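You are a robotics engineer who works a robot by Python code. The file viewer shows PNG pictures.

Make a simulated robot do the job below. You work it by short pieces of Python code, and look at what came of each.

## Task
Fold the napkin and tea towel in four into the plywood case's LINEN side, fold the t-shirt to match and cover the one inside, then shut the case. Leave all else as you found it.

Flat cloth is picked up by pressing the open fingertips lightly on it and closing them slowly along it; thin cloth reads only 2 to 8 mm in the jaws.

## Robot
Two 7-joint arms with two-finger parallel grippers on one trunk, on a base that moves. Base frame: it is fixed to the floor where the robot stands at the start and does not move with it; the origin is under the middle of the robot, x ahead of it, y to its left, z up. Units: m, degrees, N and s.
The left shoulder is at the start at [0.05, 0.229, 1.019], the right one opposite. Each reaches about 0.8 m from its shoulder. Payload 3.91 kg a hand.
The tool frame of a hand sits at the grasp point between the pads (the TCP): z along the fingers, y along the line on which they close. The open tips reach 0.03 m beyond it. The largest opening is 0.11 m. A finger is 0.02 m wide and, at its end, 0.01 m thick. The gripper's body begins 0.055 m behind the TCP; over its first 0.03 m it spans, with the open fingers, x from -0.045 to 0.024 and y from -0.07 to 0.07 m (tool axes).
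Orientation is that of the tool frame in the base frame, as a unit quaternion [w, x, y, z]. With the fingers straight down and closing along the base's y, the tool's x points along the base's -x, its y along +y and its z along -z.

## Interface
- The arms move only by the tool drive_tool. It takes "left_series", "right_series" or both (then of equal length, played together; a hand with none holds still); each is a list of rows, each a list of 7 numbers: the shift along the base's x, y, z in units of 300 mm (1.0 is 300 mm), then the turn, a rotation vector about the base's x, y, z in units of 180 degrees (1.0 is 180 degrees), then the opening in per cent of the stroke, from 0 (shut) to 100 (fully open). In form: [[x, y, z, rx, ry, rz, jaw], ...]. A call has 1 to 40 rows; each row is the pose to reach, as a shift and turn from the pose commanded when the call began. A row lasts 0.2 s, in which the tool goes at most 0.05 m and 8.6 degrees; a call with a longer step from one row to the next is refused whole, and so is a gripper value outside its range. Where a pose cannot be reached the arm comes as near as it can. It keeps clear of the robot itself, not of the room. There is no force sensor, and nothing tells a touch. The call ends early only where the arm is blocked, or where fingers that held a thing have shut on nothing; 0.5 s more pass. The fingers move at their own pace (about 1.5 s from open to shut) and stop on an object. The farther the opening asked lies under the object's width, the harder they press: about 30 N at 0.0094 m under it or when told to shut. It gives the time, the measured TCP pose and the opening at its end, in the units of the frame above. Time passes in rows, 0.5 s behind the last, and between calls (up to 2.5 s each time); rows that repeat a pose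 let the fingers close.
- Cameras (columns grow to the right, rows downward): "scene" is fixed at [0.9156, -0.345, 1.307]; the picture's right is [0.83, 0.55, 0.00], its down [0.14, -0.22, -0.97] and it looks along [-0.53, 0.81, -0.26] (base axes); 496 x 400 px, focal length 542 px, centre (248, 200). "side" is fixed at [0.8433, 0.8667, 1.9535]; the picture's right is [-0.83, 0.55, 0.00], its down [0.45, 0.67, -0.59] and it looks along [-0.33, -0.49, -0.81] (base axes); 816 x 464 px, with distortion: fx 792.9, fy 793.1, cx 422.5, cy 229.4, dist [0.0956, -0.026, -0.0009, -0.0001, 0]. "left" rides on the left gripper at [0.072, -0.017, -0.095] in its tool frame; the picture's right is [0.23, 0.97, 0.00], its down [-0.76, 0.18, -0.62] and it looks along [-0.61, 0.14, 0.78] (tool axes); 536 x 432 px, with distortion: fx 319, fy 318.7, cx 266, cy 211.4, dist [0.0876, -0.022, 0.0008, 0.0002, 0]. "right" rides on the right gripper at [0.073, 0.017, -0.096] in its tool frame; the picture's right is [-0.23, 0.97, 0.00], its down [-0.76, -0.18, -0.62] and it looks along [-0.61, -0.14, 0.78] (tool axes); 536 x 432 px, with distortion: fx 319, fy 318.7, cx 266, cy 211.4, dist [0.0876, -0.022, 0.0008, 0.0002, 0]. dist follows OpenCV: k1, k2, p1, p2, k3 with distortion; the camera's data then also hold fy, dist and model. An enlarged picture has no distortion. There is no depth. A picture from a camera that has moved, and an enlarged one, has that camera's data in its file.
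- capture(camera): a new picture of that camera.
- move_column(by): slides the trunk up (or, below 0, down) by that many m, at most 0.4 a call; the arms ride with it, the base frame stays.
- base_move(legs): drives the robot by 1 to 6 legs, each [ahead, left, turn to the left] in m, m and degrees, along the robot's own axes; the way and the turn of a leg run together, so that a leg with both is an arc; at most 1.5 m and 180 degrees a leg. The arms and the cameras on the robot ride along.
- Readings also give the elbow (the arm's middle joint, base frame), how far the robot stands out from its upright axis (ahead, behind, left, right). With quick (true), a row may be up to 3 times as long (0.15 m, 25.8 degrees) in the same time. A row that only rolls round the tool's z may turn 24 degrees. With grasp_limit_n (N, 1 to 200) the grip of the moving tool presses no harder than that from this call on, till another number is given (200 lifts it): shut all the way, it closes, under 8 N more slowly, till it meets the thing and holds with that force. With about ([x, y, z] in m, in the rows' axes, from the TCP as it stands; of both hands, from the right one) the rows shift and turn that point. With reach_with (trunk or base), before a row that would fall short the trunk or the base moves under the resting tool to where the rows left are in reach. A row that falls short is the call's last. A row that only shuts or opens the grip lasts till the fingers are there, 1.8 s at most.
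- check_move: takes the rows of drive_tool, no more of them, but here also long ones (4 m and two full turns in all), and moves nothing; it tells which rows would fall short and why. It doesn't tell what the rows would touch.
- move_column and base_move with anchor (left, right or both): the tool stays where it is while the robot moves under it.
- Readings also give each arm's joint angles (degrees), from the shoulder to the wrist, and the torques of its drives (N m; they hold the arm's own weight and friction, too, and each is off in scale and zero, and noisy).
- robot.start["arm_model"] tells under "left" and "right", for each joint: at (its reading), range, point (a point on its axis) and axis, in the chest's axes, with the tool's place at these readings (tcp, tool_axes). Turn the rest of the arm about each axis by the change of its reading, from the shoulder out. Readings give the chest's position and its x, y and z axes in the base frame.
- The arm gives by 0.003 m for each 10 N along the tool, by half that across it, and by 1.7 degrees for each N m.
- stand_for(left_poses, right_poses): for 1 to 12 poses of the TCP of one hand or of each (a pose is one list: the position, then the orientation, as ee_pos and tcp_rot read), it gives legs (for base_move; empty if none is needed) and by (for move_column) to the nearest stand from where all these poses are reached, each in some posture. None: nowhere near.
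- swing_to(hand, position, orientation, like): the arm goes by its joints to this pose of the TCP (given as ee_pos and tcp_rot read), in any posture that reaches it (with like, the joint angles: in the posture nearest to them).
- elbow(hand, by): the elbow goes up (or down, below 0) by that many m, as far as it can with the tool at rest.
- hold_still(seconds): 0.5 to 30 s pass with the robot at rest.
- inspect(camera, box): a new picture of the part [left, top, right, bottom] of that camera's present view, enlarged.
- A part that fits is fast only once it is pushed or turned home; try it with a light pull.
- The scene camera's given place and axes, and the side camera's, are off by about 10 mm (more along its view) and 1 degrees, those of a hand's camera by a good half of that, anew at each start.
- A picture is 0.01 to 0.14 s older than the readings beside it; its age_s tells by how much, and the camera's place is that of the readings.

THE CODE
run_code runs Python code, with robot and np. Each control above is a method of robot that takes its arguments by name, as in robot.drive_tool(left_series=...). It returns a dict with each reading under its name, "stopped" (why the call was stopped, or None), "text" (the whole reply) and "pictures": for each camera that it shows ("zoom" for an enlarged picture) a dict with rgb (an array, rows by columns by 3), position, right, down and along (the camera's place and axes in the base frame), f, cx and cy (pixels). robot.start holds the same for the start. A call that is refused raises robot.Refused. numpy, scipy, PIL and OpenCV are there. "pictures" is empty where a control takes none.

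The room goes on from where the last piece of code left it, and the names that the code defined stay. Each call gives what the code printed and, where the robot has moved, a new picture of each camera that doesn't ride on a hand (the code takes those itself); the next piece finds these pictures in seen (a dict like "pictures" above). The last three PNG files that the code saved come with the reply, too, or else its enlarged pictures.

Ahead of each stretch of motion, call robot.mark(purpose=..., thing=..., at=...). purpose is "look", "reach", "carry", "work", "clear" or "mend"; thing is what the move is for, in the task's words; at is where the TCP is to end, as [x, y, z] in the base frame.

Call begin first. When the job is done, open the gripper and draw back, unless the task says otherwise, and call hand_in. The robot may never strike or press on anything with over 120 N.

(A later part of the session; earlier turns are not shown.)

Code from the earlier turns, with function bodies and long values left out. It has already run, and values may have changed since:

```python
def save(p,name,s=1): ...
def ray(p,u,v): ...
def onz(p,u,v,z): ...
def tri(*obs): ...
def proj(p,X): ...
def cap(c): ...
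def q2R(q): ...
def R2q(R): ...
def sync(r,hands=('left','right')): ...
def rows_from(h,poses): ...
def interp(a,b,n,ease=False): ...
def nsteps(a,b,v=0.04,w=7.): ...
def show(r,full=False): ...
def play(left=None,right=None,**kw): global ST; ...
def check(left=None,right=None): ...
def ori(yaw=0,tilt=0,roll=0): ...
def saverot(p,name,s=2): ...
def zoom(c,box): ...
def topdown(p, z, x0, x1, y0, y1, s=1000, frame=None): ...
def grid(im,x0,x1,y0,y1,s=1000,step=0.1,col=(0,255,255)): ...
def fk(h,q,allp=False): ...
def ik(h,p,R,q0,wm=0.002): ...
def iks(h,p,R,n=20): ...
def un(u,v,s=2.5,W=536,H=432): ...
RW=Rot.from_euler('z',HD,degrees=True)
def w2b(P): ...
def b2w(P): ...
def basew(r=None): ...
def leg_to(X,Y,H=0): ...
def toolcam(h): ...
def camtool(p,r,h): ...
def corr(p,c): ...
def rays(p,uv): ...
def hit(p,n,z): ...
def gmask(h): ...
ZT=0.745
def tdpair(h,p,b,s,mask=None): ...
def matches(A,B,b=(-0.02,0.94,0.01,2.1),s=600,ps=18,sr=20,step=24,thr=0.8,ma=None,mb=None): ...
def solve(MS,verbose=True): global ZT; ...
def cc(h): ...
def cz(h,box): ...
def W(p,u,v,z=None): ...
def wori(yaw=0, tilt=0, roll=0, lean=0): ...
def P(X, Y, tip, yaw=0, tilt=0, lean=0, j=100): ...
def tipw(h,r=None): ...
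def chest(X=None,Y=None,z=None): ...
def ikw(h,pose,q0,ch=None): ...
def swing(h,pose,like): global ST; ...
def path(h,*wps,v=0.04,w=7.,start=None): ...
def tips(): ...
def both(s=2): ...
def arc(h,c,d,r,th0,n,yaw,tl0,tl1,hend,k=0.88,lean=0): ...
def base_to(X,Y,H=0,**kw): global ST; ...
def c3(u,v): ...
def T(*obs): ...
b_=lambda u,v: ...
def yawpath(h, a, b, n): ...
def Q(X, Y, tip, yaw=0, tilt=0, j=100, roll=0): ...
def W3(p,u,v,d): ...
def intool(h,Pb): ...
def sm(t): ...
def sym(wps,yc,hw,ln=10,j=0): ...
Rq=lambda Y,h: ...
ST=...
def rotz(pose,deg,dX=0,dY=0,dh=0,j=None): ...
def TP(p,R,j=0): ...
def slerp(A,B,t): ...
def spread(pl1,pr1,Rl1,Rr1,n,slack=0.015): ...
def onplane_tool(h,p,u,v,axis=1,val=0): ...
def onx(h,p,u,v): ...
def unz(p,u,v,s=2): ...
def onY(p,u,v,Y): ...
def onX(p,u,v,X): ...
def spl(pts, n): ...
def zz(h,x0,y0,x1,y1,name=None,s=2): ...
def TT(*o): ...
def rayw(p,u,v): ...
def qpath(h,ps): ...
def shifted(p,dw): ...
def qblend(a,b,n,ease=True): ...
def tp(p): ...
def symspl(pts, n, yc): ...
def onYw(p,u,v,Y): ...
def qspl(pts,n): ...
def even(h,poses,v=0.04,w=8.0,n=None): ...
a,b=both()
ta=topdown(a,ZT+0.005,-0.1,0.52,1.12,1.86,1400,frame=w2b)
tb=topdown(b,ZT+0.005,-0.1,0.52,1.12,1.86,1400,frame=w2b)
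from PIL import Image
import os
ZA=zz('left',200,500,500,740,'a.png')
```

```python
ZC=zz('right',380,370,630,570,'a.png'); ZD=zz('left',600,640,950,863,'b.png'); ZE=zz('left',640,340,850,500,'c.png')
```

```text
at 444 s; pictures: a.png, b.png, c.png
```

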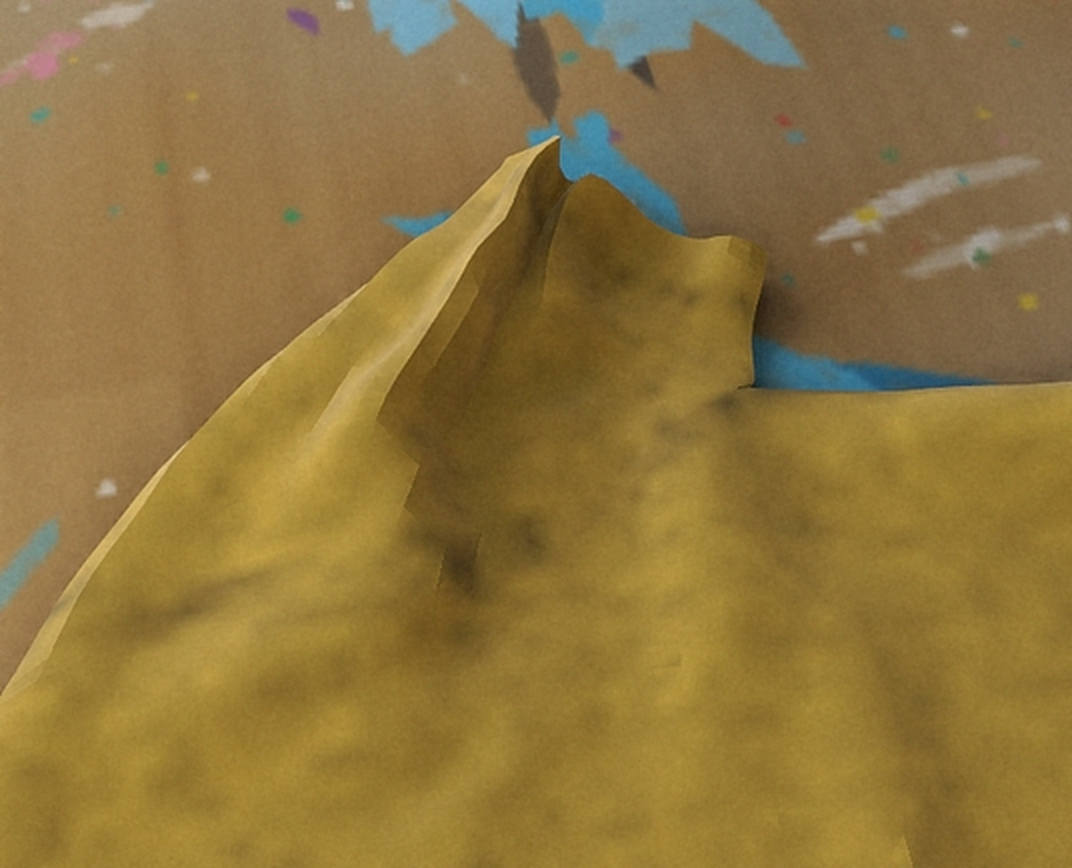

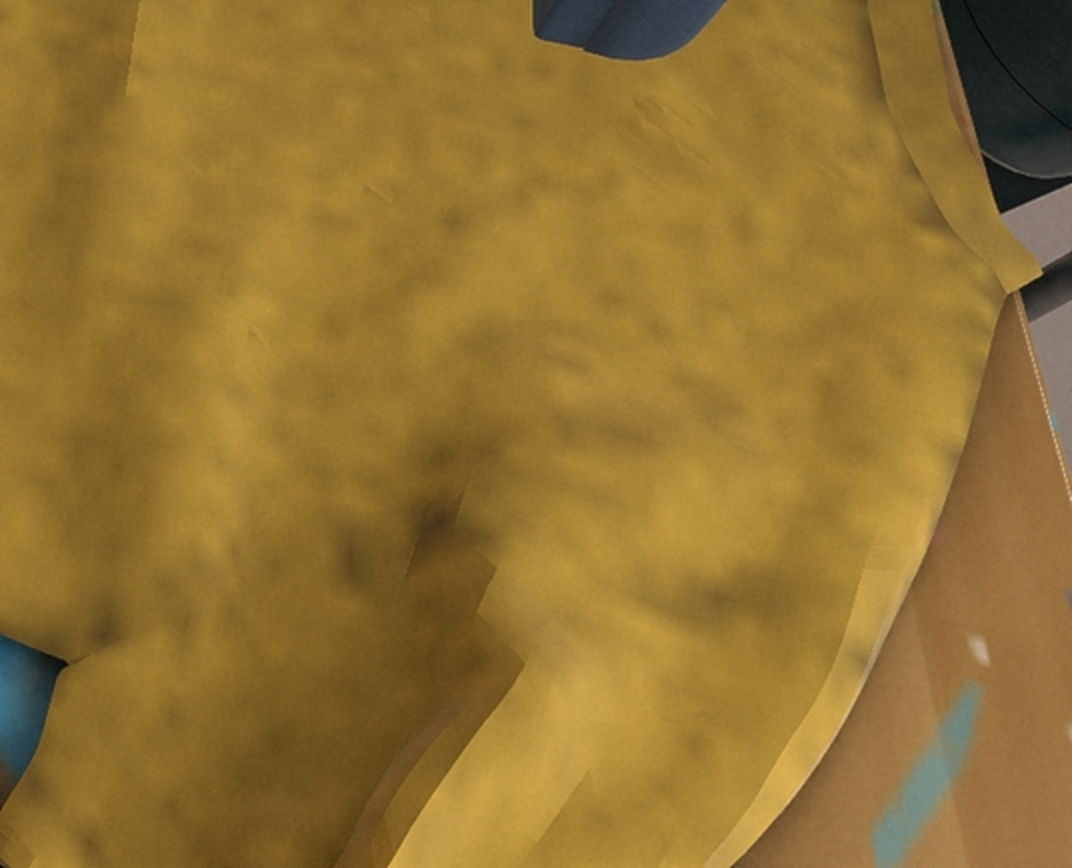

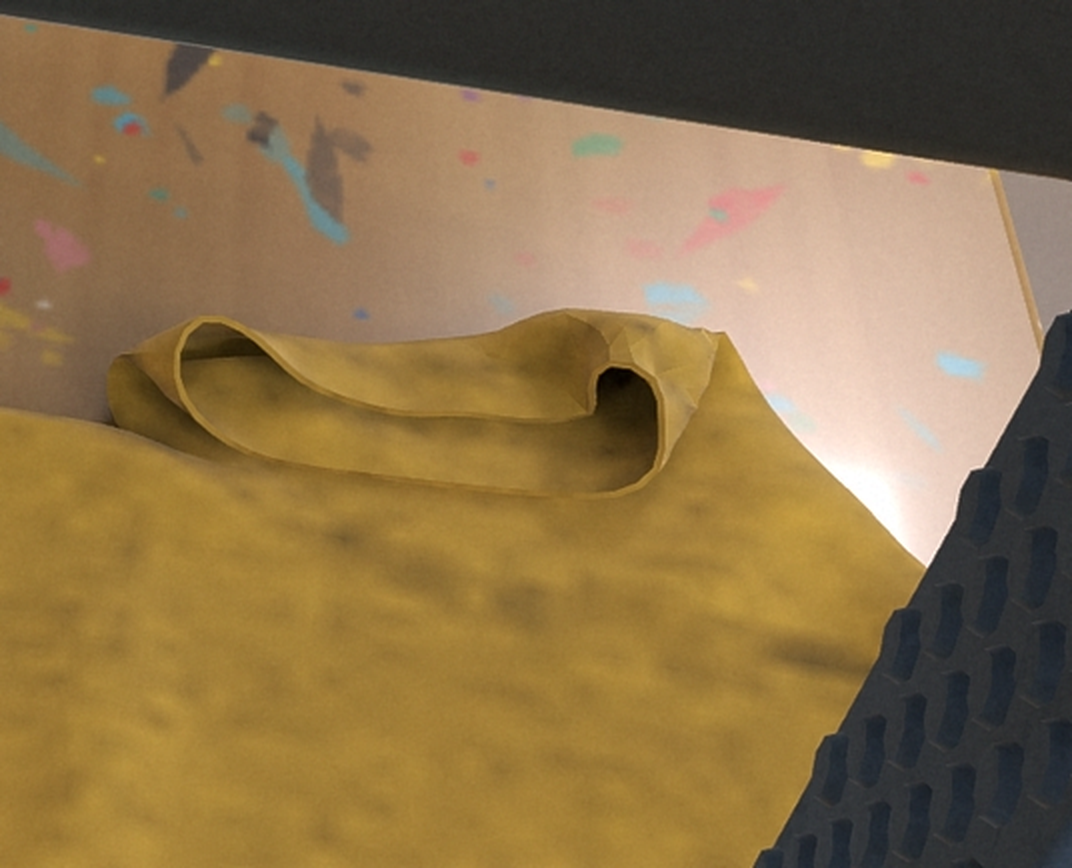

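```python
L=even('left',spl([(0.22,1.73,0.27,-90,0,-12,100),(0.33,1.70,0.20,-30,8,-5,70),(0.39,1.66,0.09,20,14,0,45)],20),n=18)
R=even('right',qspl([(0.09,1.40,0.28,90,8,100),(0.09,1.55,0.22,72,10,70),(0.10,1.68,0.12,57,10,45)],20),n=18)
print(len(L),len(R))
L2=[P(0.395,1.645,0.0,20,14,0,40),P(0.44,1.645,0.02,0,16,0,0),P(0.44,1.60,0.045,0,16,20,0),P(0.44,1.56,0.02,0,16,42,0)]
R2=[Q(0.135,1.745,0.01,57,10,40),Q(0.09,1.76,0.04,57,10,0),P(0.09,1.62,0.12,57,0,20,0),P(0.09,1.44,0.02,57,0,35,0)]
r=check(L+L2,R+R2)
for i in range(1,5):
    print(qpath('left',L+L2[:i]),qpath('right',R+R2[:i]))
```

```text
18 18
left hand would fall short: row 21, 22 (row 21: the arm would meet the other arm; short by 0.011 m and 4.0 degrees; no clear posture reaches the last pose from here; it does with the base 0.1 m ahead and 0.0 to the left and the trunk moved by -0.15; with reach_with the robot looks for a place from which the rows are in reach)
right hand would fall short: row 19, 20, 21 (row 19: joint 2 at its end (1 is at the shoulder); short by 0.046 m and 0.0 degrees; another posture of the arm reaches the last pose; with reach_with the robot looks for a place from which the rows are in reach)
[ 58.  17. -73.  52.  53. -65.  56.] [ 51. -23. -90.  56.  47. -70.  25.]
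[ 62.  10. -71.  35.  55. -61.  27.] [ 50. -23. -90.  65.  45. -76.  32.]
[ 68. -14. -71.   8.  36. -67.  35.] [ 67.   6. -93. 104.  64. -71.  42.]
[ 62. -21. -72.   8.  15. -72.  48.] [ 25.  44. -66. 114.  59. -55.  -1.]
at 444 s; pictures: scene, side
```

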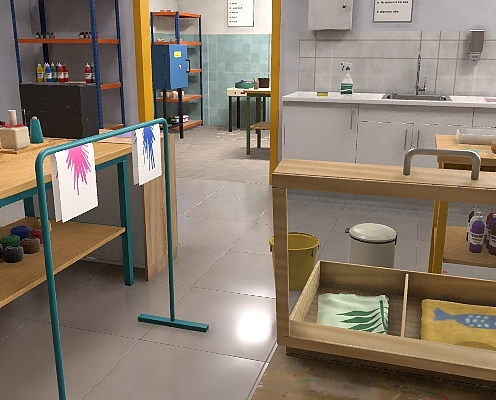

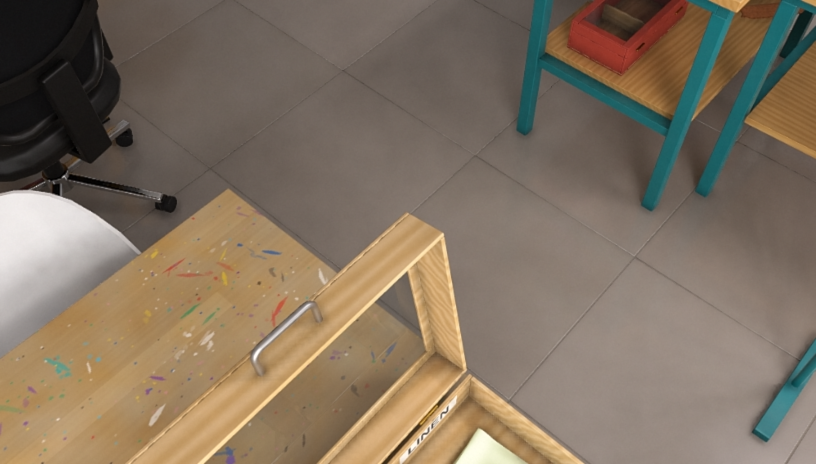

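```python
robot.mark(purpose='reach',thing='t-shirt left sleeve',at=P(0.15,1.775,0.12,-110,0,-5)[0].tolist())
L=even('left',[P(0.15,1.775,0.12,-110,0,-5,70)],n=6)
r=play(left=L)
a,b=both()
```

```text
t 446.0 stopped None base [1.7422, 1.3898, -74.7] chest z 1.2023
  left [2.1218, 1.1122, 0.9015] err [0.     0.0009 0.0005] rerr 0.1 w 0.0767 q [74.4, 71.2, -94.3, 118.8, 79.4, -72.1, -61.4]
  right [1.7374, 1.0693, 1.0612] err [-0.0002  0.0002  0.0003] rerr 0.3 w 0.11 q [103.0, 40.7, -92.7, 132.0, 100.9, -79.8, 0.7]
at 446 s; pictures: scene, side, a.png, b.png
```

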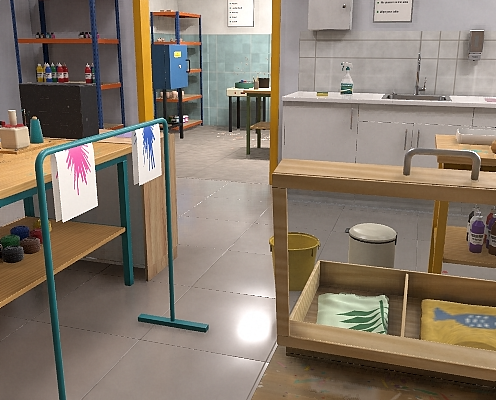

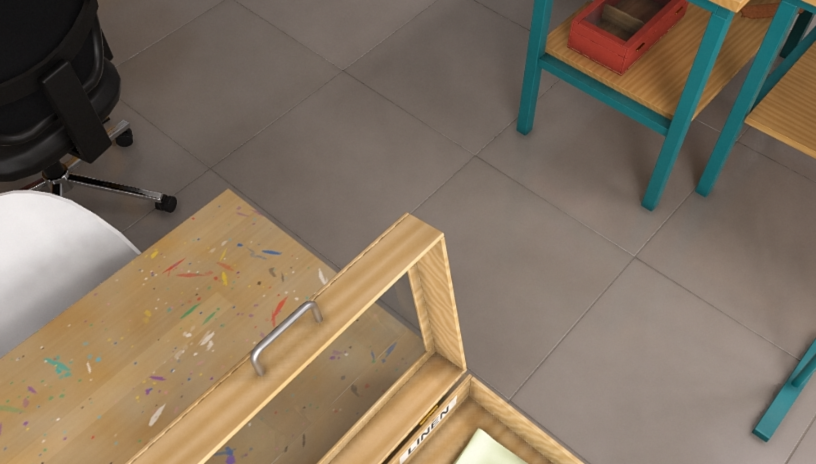

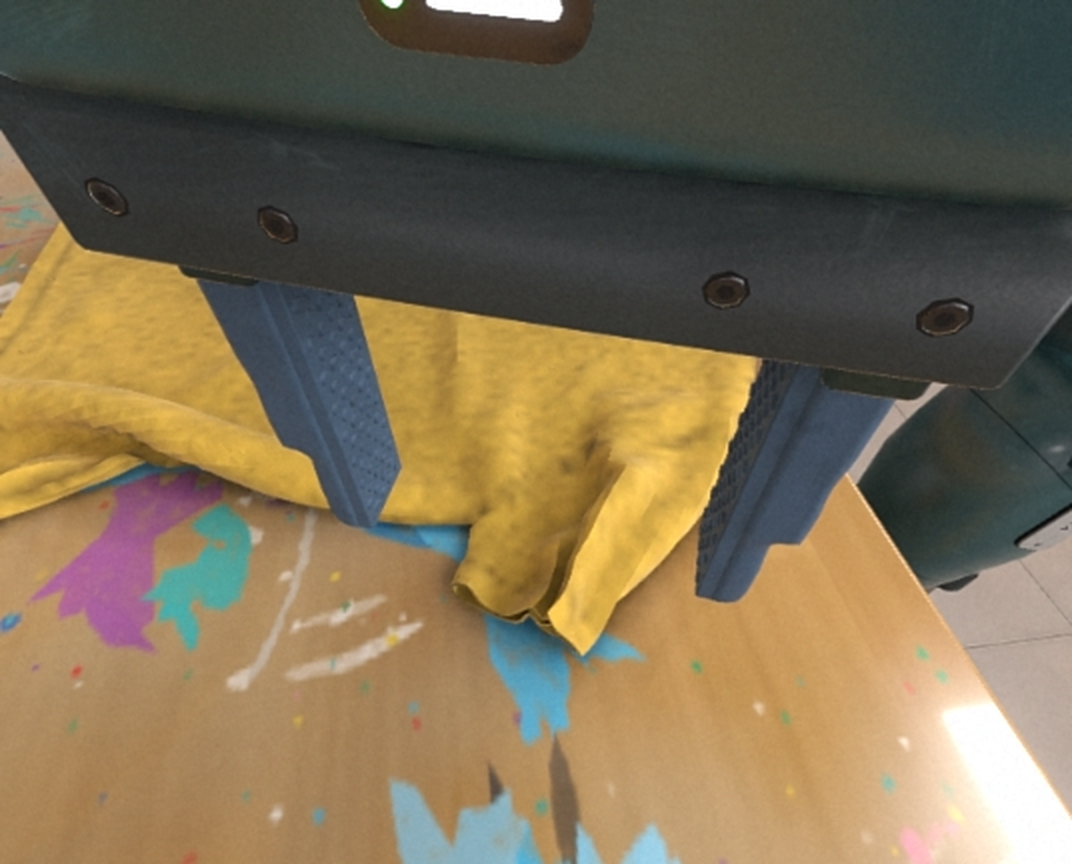

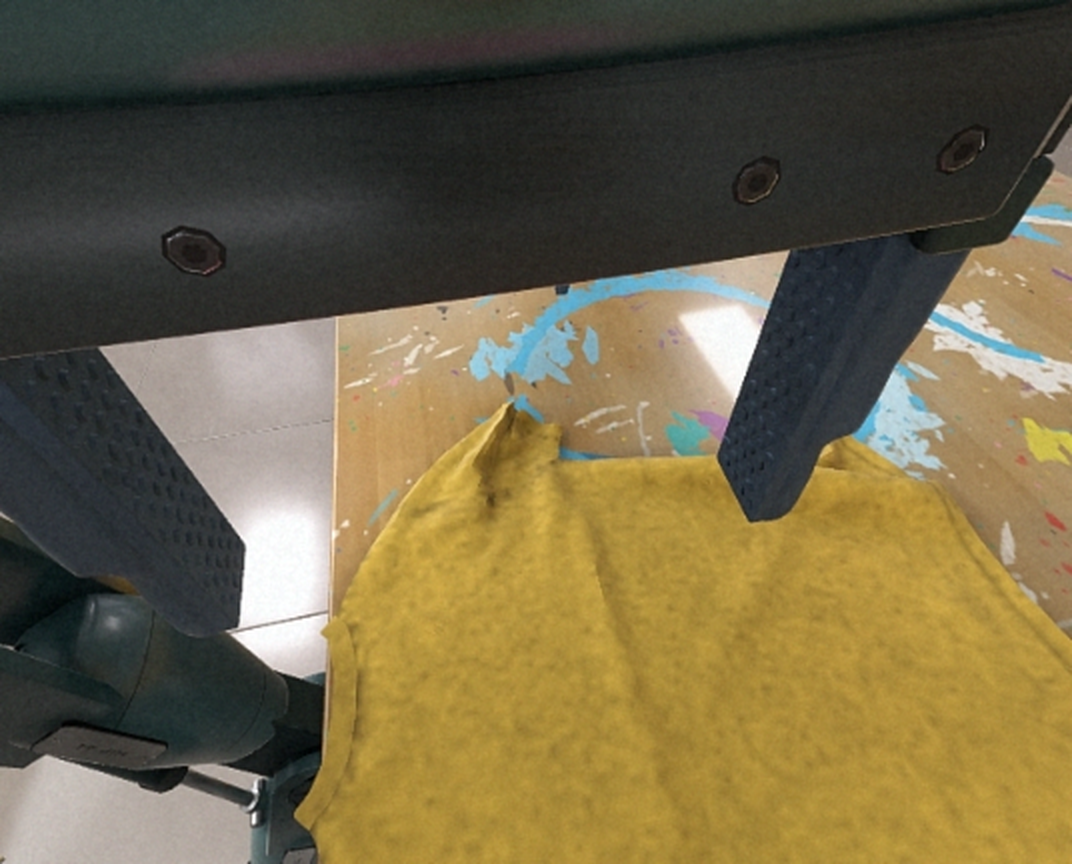

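```python
ZF=zz('left',420,440,720,682,'a.png'); ZG=zz('left',0,330,330,596,'b.png'); ZC=zz('right',380,370,630,570,'c.png')
```

```text
at 446 s; pictures: a.png, b.png, c.png
```

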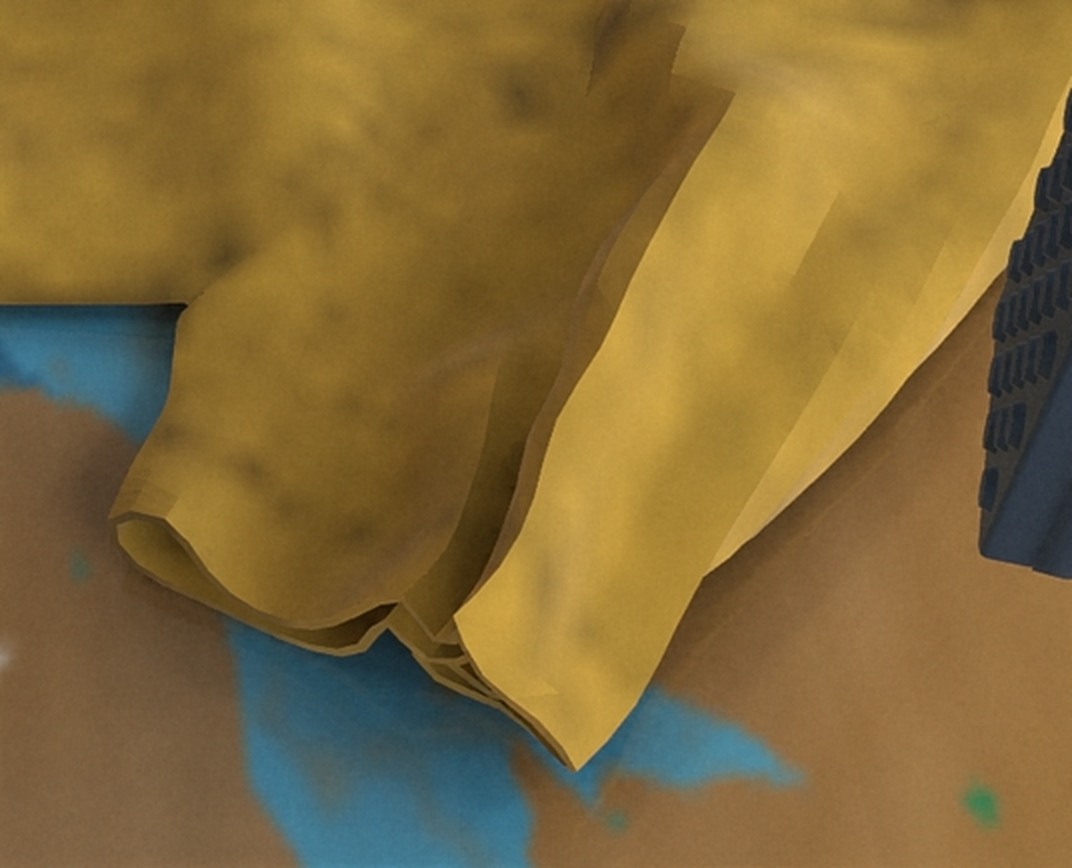

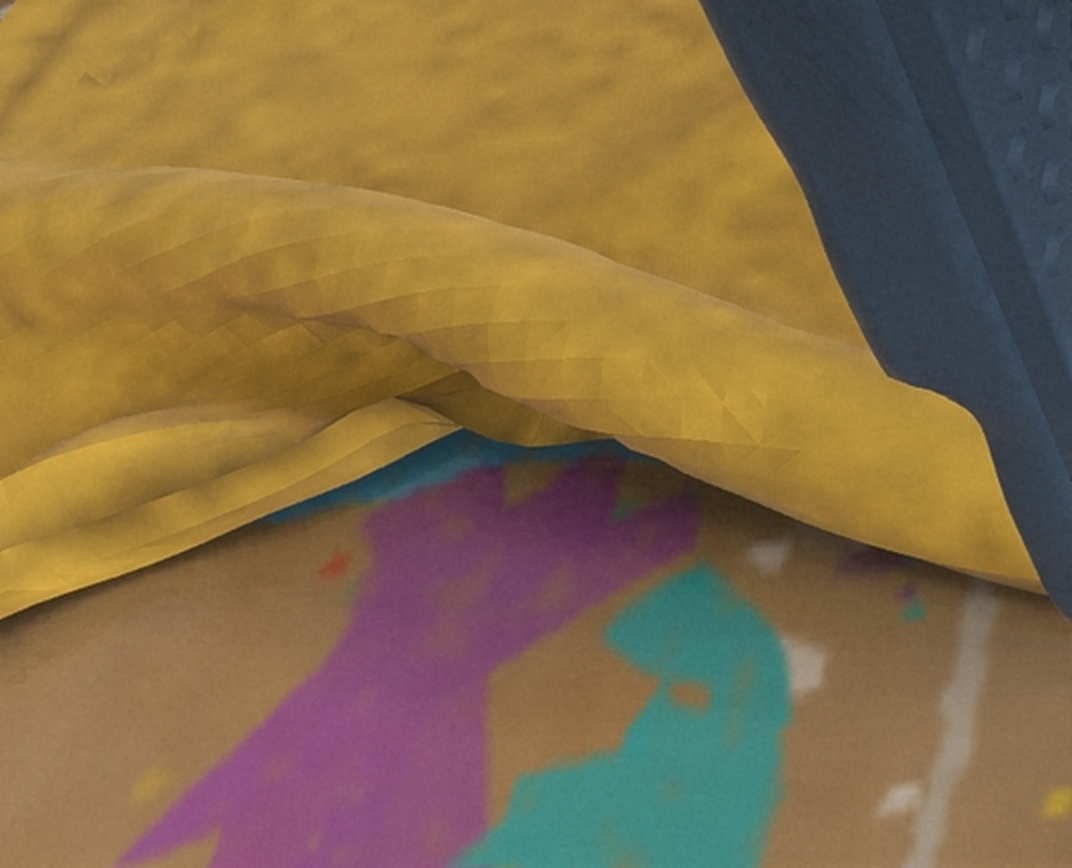

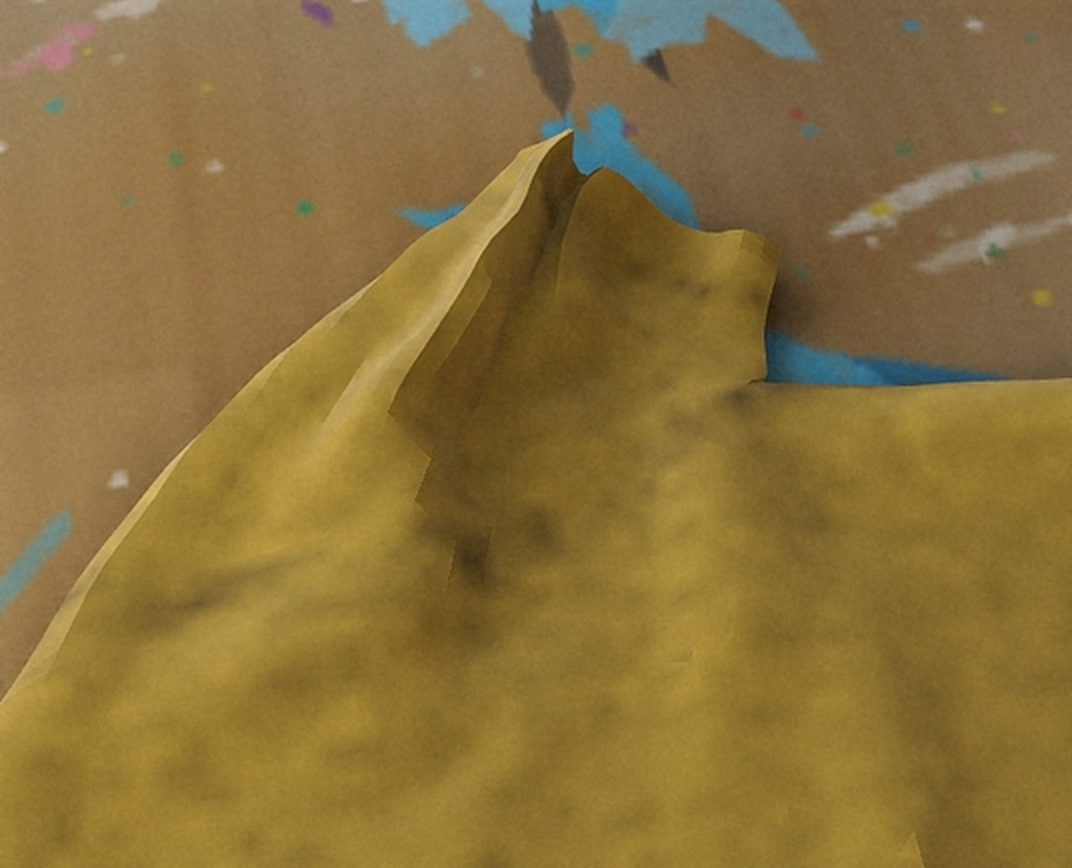

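```python
print('peak',TT((ZF,455,615),(ZC,572,130)))
print('tip',TT((ZF,575,770),(ZC,522,150)))
print('2nd ridge',TT((ZF,400,602),(ZC,603,168)))
print('underarm',TT((ZF,165,517),(ZC,742,230)),TT((ZF,112,518),(ZC,778,248)))
print('armpit',TT((ZF,185,305),(ZC,762,381)))
print('dart root',TT((ZF,733,93),(ZC,390,410)),TT((ZF,683,27),(ZC,416,497)))
print('seam kink',TT((ZG,400,398),(ZA,635,517)),TT((ZG,463,428),(ZA,668,543)))
for z in (0.003,0.012): print('corner',W(ZA,*unz(ZA,125,635),ZT+z))
print('roll',TT((ZG,612,438),(ZA,748,585)))
```

```text
peak (array([0.1427, 1.7495, 0.0281]), np.float64(0.0006))
tip (array([0.1324, 1.7619, 0.0147]), np.float64(0.0002))
2nd ridge (array([0.1479, 1.7437, 0.0215]), np.float64(0.0007))
underarm (array([0.1735, 1.7254, 0.0144]), np.float64(0.0007)) (array([0.1802, 1.7223, 0.0105]), np.float64(0.0005))
armpit (array([0.1697, 1.6894, 0.0058]), np.float64(0.0012))
dart root (array([0.0959, 1.6794, 0.0249]), np.float64(0.0019)) (array([0.0982, 1.6616, 0.0187]), np.float64(0.0023))
seam kink (array([0.3399, 1.6208, 0.0076]), np.float64(0.0007)) (array([ 0.3357,  1.6184, -0.0029]), np.float64(0.0006))
corner [0.4174 1.6611 0.7542]
corner [0.4123 1.6652 0.7632]
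roll (array([ 0.3196,  1.6154, -0.0137]), np.float64(0.0019))
at 446 s; pictures: none, as the robot has not moved
```

```python
def Q2(X,Y,tip,yaw=0,tilt=0,lean=0,j=100):
    # yaw first, then tilt about the closing axis and lean in the closing plane (both in the hand's own heading)
    R=RW*ori(yaw,tilt,lean); return [w2b([X,Y,ZT+tip])-R.apply([0,0,0.03]),R,j]
def spl2(pts,n):
    pts=np.array(pts,float); d=np.r_[0,np.cumsum(np.linalg.norm(np.diff(pts[:,:3],axis=0),axis=1)+2e-3*np.abs(np.diff(pts[:,3:6],axis=0)).max(1)+1e-6)]
    from scipy.interpolate import PchipInterpolator
    f=PchipInterpolator(d,pts); return [Q2(*f(s)[:6],j=float(np.clip(f(s)[6],0,100))) for s in np.linspace(0,d[-1],n+1)[1:]]
def ftips(p):
    w=p[2]*0.0011/2
    return [np.round(b2w(p[0]+p[1].apply([0,s*(w+0.005),0.03]))-[0,0,ZT],4) for s in (1,-1)]
p0=Q2(0.1415,1.7355,0.0,-127,0,-4,28.5);p1=Q2(0.128,1.7455,-0.0005,-127,0,-2,58)
print(ftips(p0),ftips(p1))
robot.mark(purpose='work',thing='t-shirt left sleeve (smooth it)',at=p1[0].tolist())
L=path('left',Q2(0.1415,1.7355,0.045,-127,0,-4,28.5)+[5],Q2(0.1415,1.7355,0.012,-127,0,-4,28.5)+[2],p0+[2],p0+[1],p1+[7],p1+[1],Q2(0.128,1.7455,0.03,-127,0,-2,58)+[2],Q2(0.115,1.76,0.085,-90,0,0,50)+[5])
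r=play(left=L)
a,b=both()
```

```text
[array([ 0.158 ,  1.7231, -0.0014]), array([0.125 , 1.7479, 0.0014])] [array([ 0.1575,  1.7233, -0.0018]), array([0.0985, 1.7677, 0.0008])]
t 451.5 stopped None base [1.7422, 1.3898, -74.7] chest z 1.2018
  left [2.0956, 1.1404, 0.8661] err [ 0.     -0.0001 -0.0001] rerr 0.2 w 0.0551 q [66.9, 68.5, -94.7, 124.1, 67.6, -73.7, -30.8]
  right [1.7373, 1.0692, 1.0611] err [-0.0003  0.0001  0.0002] rerr 0.3 w 0.11 q [103.1, 40.7, -92.7, 132.0, 101.0, -79.9, 0.7]
at 452 s; pictures: scene, side, a.png, b.png
```

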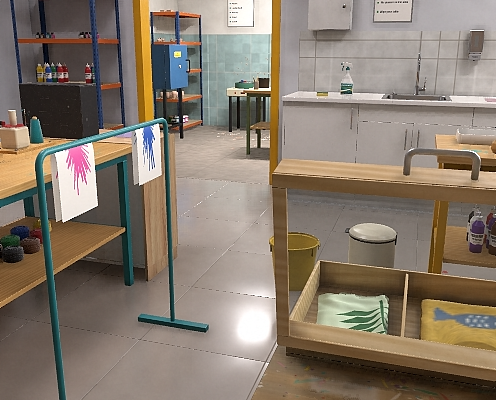

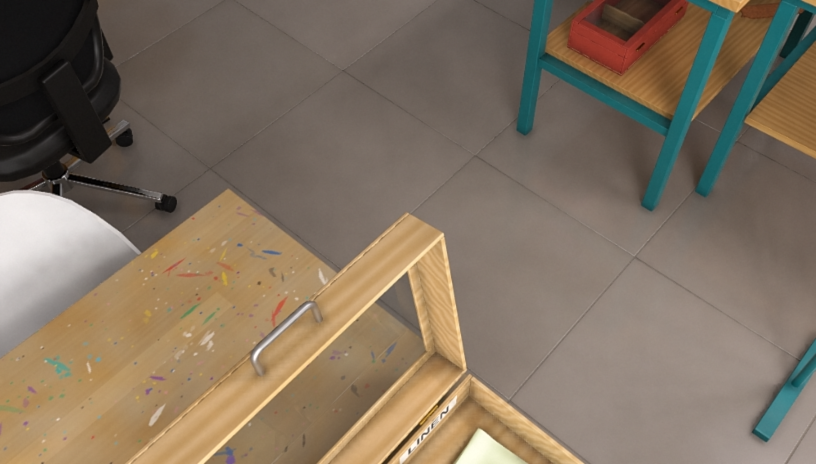

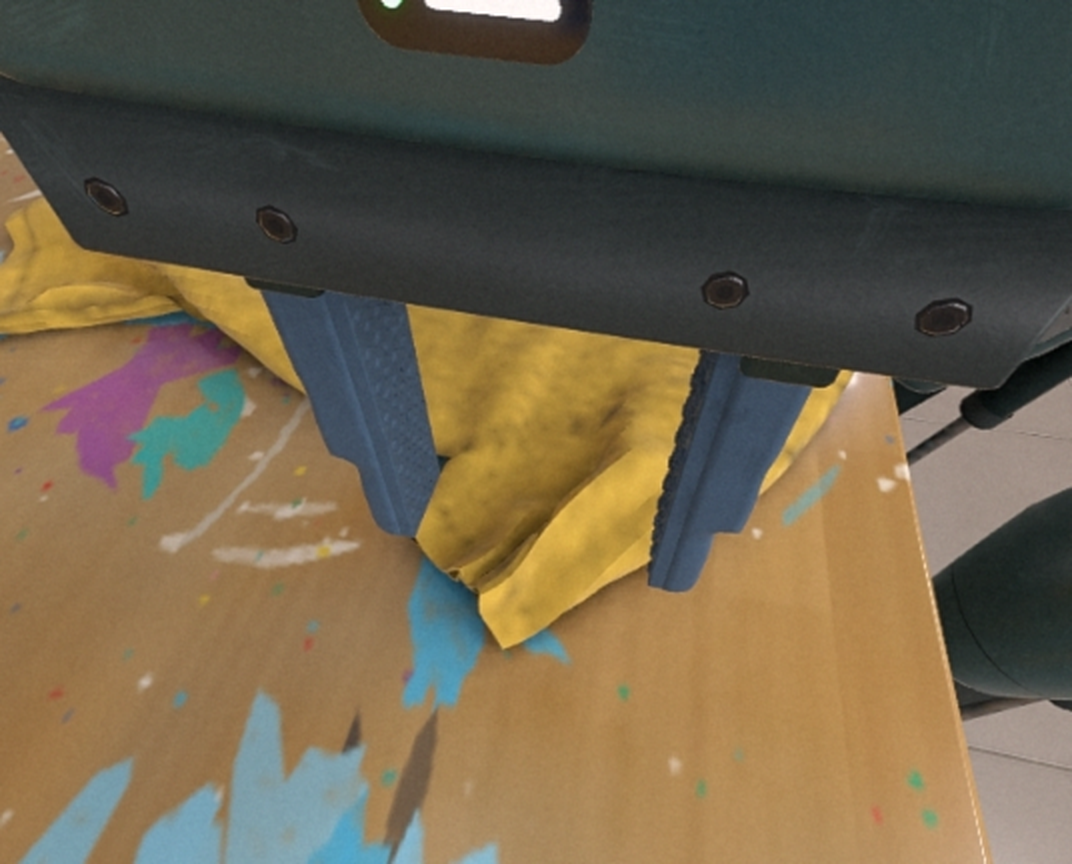

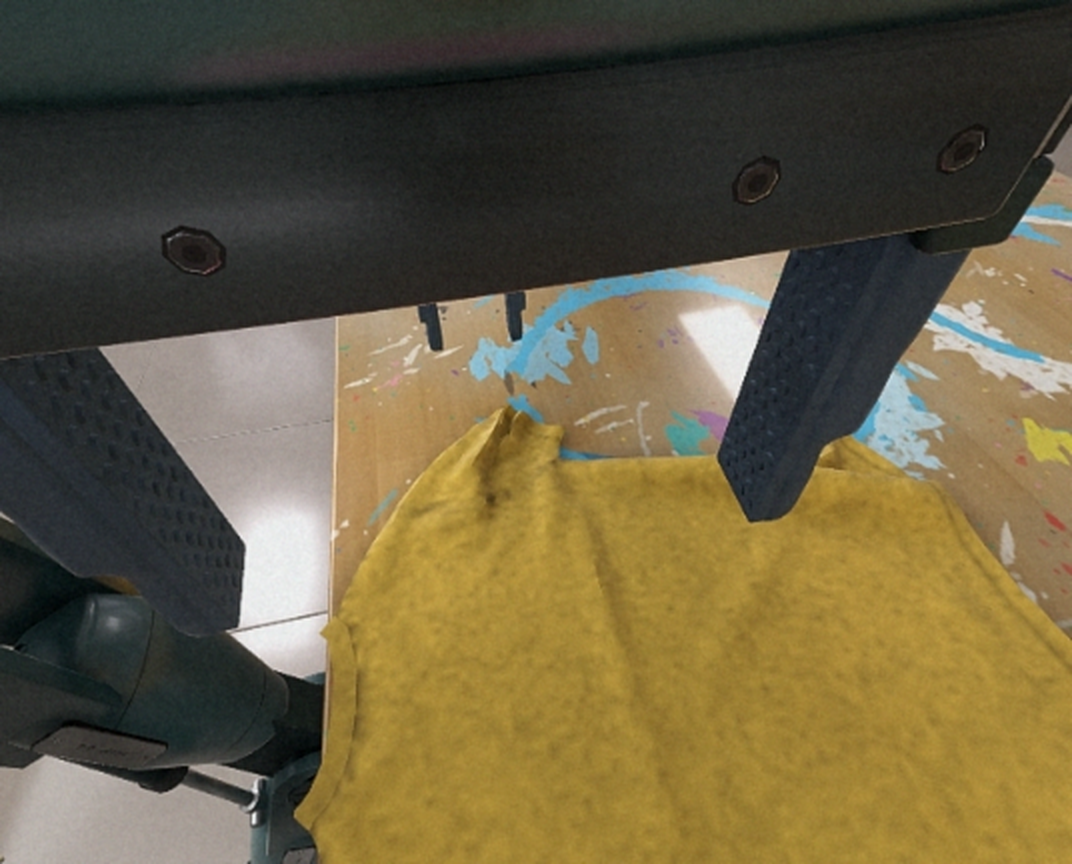

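```python
ZF2=zz('left',400,520,570,657,'a.png'); ZC2=zz('right',430,380,600,517,'b.png'); ZF3=zz('left',380,400,720,674,'c.png')
```

```text
at 452 s; pictures: a.png, b.png, c.png
```

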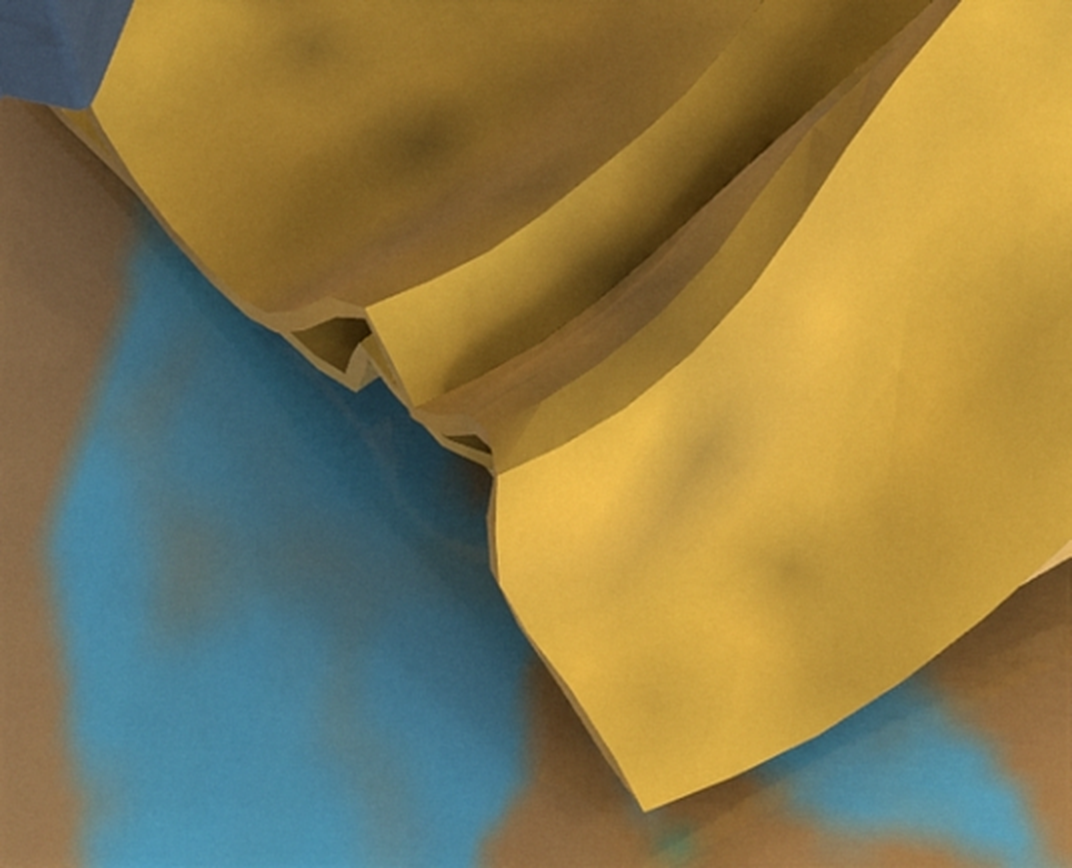

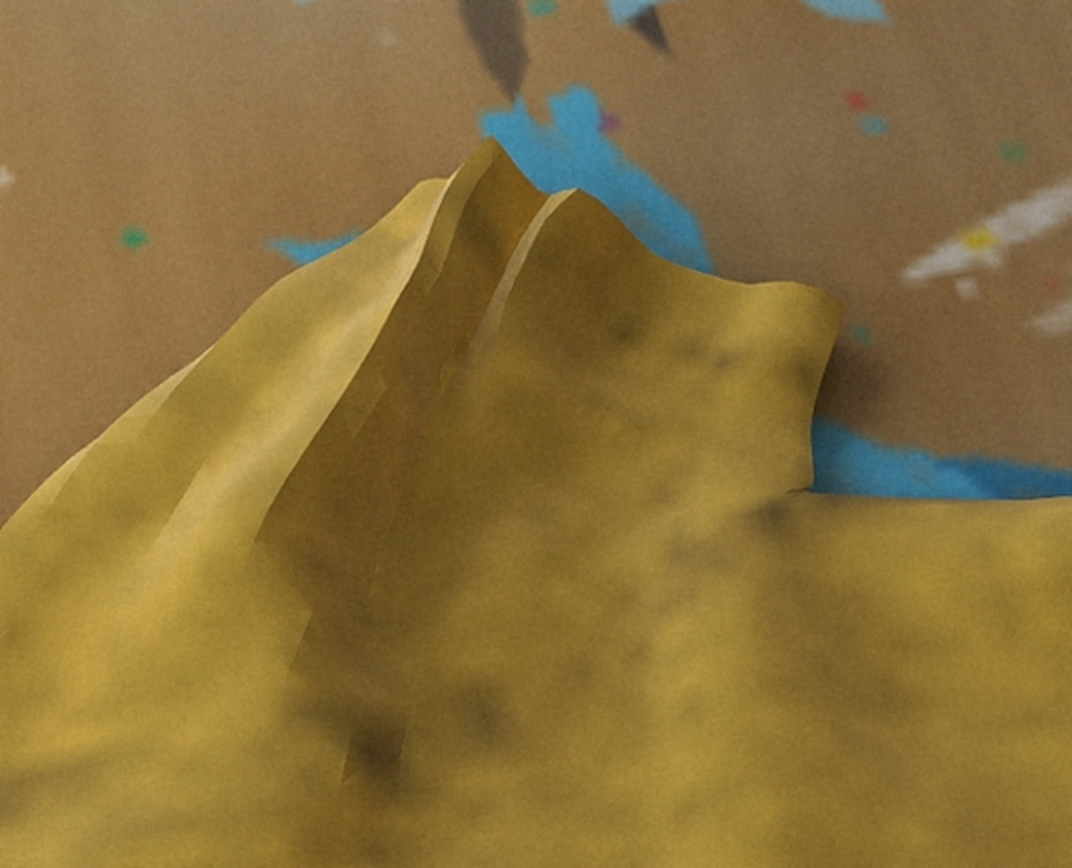

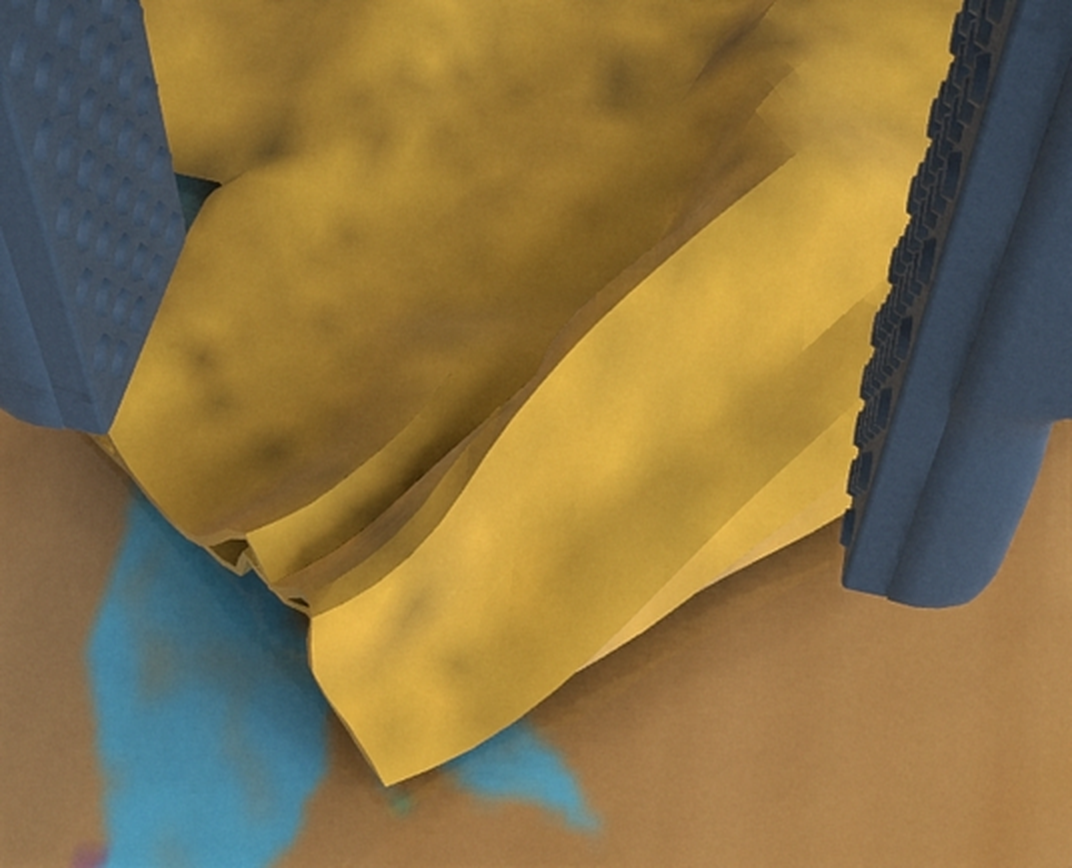

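```python
print('tip',TT((ZF2,645,810),(ZC2,424,181)))
print('peak',TT((ZF2,497,472),(ZC2,492,138)))
print('2nd',TT((ZF2,367,308),(ZC2,578,189)))
print('edge',TT((ZF2,1020,587),(ZC2,265,293)))
print(W(ZF2,*unz(ZF2,662,835)),W(ZF2,*unz(ZF2,645,810),ZT+0.0))
# table check: paint marks seen by both
print('paint',TT((ZF,982,803),(ZC,305,208)))
```

```text
tip (array([0.127 , 1.7643, 0.008 ]), np.float64(0.0011))
peak (array([0.1367, 1.7538, 0.0229]), np.float64(0.0008))
2nd (array([0.1473, 1.7443, 0.0188]), np.float64(0.0008))
edge (array([0.1053, 1.7472, 0.0068]), np.float64(0.0035))
[0.1257 1.7627 0.7512] [0.127  1.7616 0.7512]
paint (array([0.086 , 1.7667, 0.0037]), np.float64(0.0013))
at 452 s; pictures: none, as the robot has not moved
```

```python
def pinch_rows(inner,az,span,h,tilt=0,n=7,yaw=None,lean=0):
    # inner: XY of the inner pad; az: direction to the outer finger; the inner pad stays where it is
    d=np.array([np.cos(np.radians(az)),np.sin(np.radians(az))]); out=[]
    ws=list(np.linspace(span,0.014,n))+[0.005,0.005,0.005]
    for i,w in enumerate(ws):
        c=np.array(inner)+d*w/2
        out.append(P(c[0],c[1],h,yaw,tilt,lean,w/0.0011 if i<n else 0))
    return out
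pr=pinch_rows((0.118,1.716),55,0.05,-0.0035,yaw=-35)
s=tp(pr[0])
L=path('left',P(s[0],s[1],0.04,-35,0,0,45.5)+[8],P(s[0],s[1],0.008,-35,0,0,45.5)+[2],pr[0]+[2])+pr
RV=P(0.29,1.21,0.25,105,6,14,100)
R=path('right',RV+[10])
F=spl2([(0.1194,1.718,-0.0035,-35,0,0,0),(0.1194,1.713,0.03,-33,0,0,0),(0.1194,1.67,0.07,-20,0,3,0),(0.119,1.61,0.085,0,0,12,0),(0.119,1.55,0.062,15,0,28,0),(0.119,1.506,0.024,25,0,40,0)],16)
r=check(L+F,R)
print(qpath('left',L+F),qpath('right',R))
```

```text
every row is in reach
[  67.  -11. -112.   60.   86. -104.  102.] [ 87.  59. -84.  94.  97. -81. -71.]
at 452 s; pictures: scene, side
```

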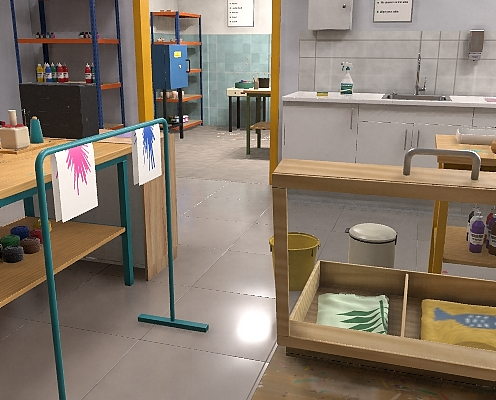

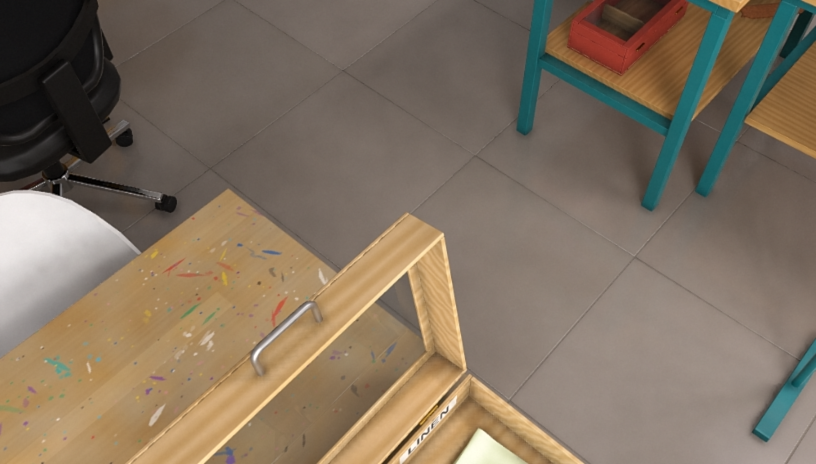

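```python
robot.mark(purpose='reach',thing='t-shirt left sleeve',at=pr[-1][0].tolist())
r=play(left=L+F[:2],right=R)
a,b=both(); Z1=zz('left',380,400,720,674,'c.png')
```

```text
t 457.0 stopped None base [1.7422, 1.3898, -74.7] chest z 1.201
  left [2.0478, 1.1235, 0.819] err [-0.0002  0.0005  0.    ] rerr 0.1 w 0.0041 q [58.5, 57.0, -92.8, 118.7, 60.0, -73.8, 34.8]
  right [1.6026, 0.828, 1.0306] err [-0.0003 -0.0004  0.0005] rerr 0.4 w 0.11 q [93.6, 58.8, -92.6, 93.7, 100.0, -77.5, -71.4]
at 457 s; pictures: scene, side, a.png, b.png, c.png
```

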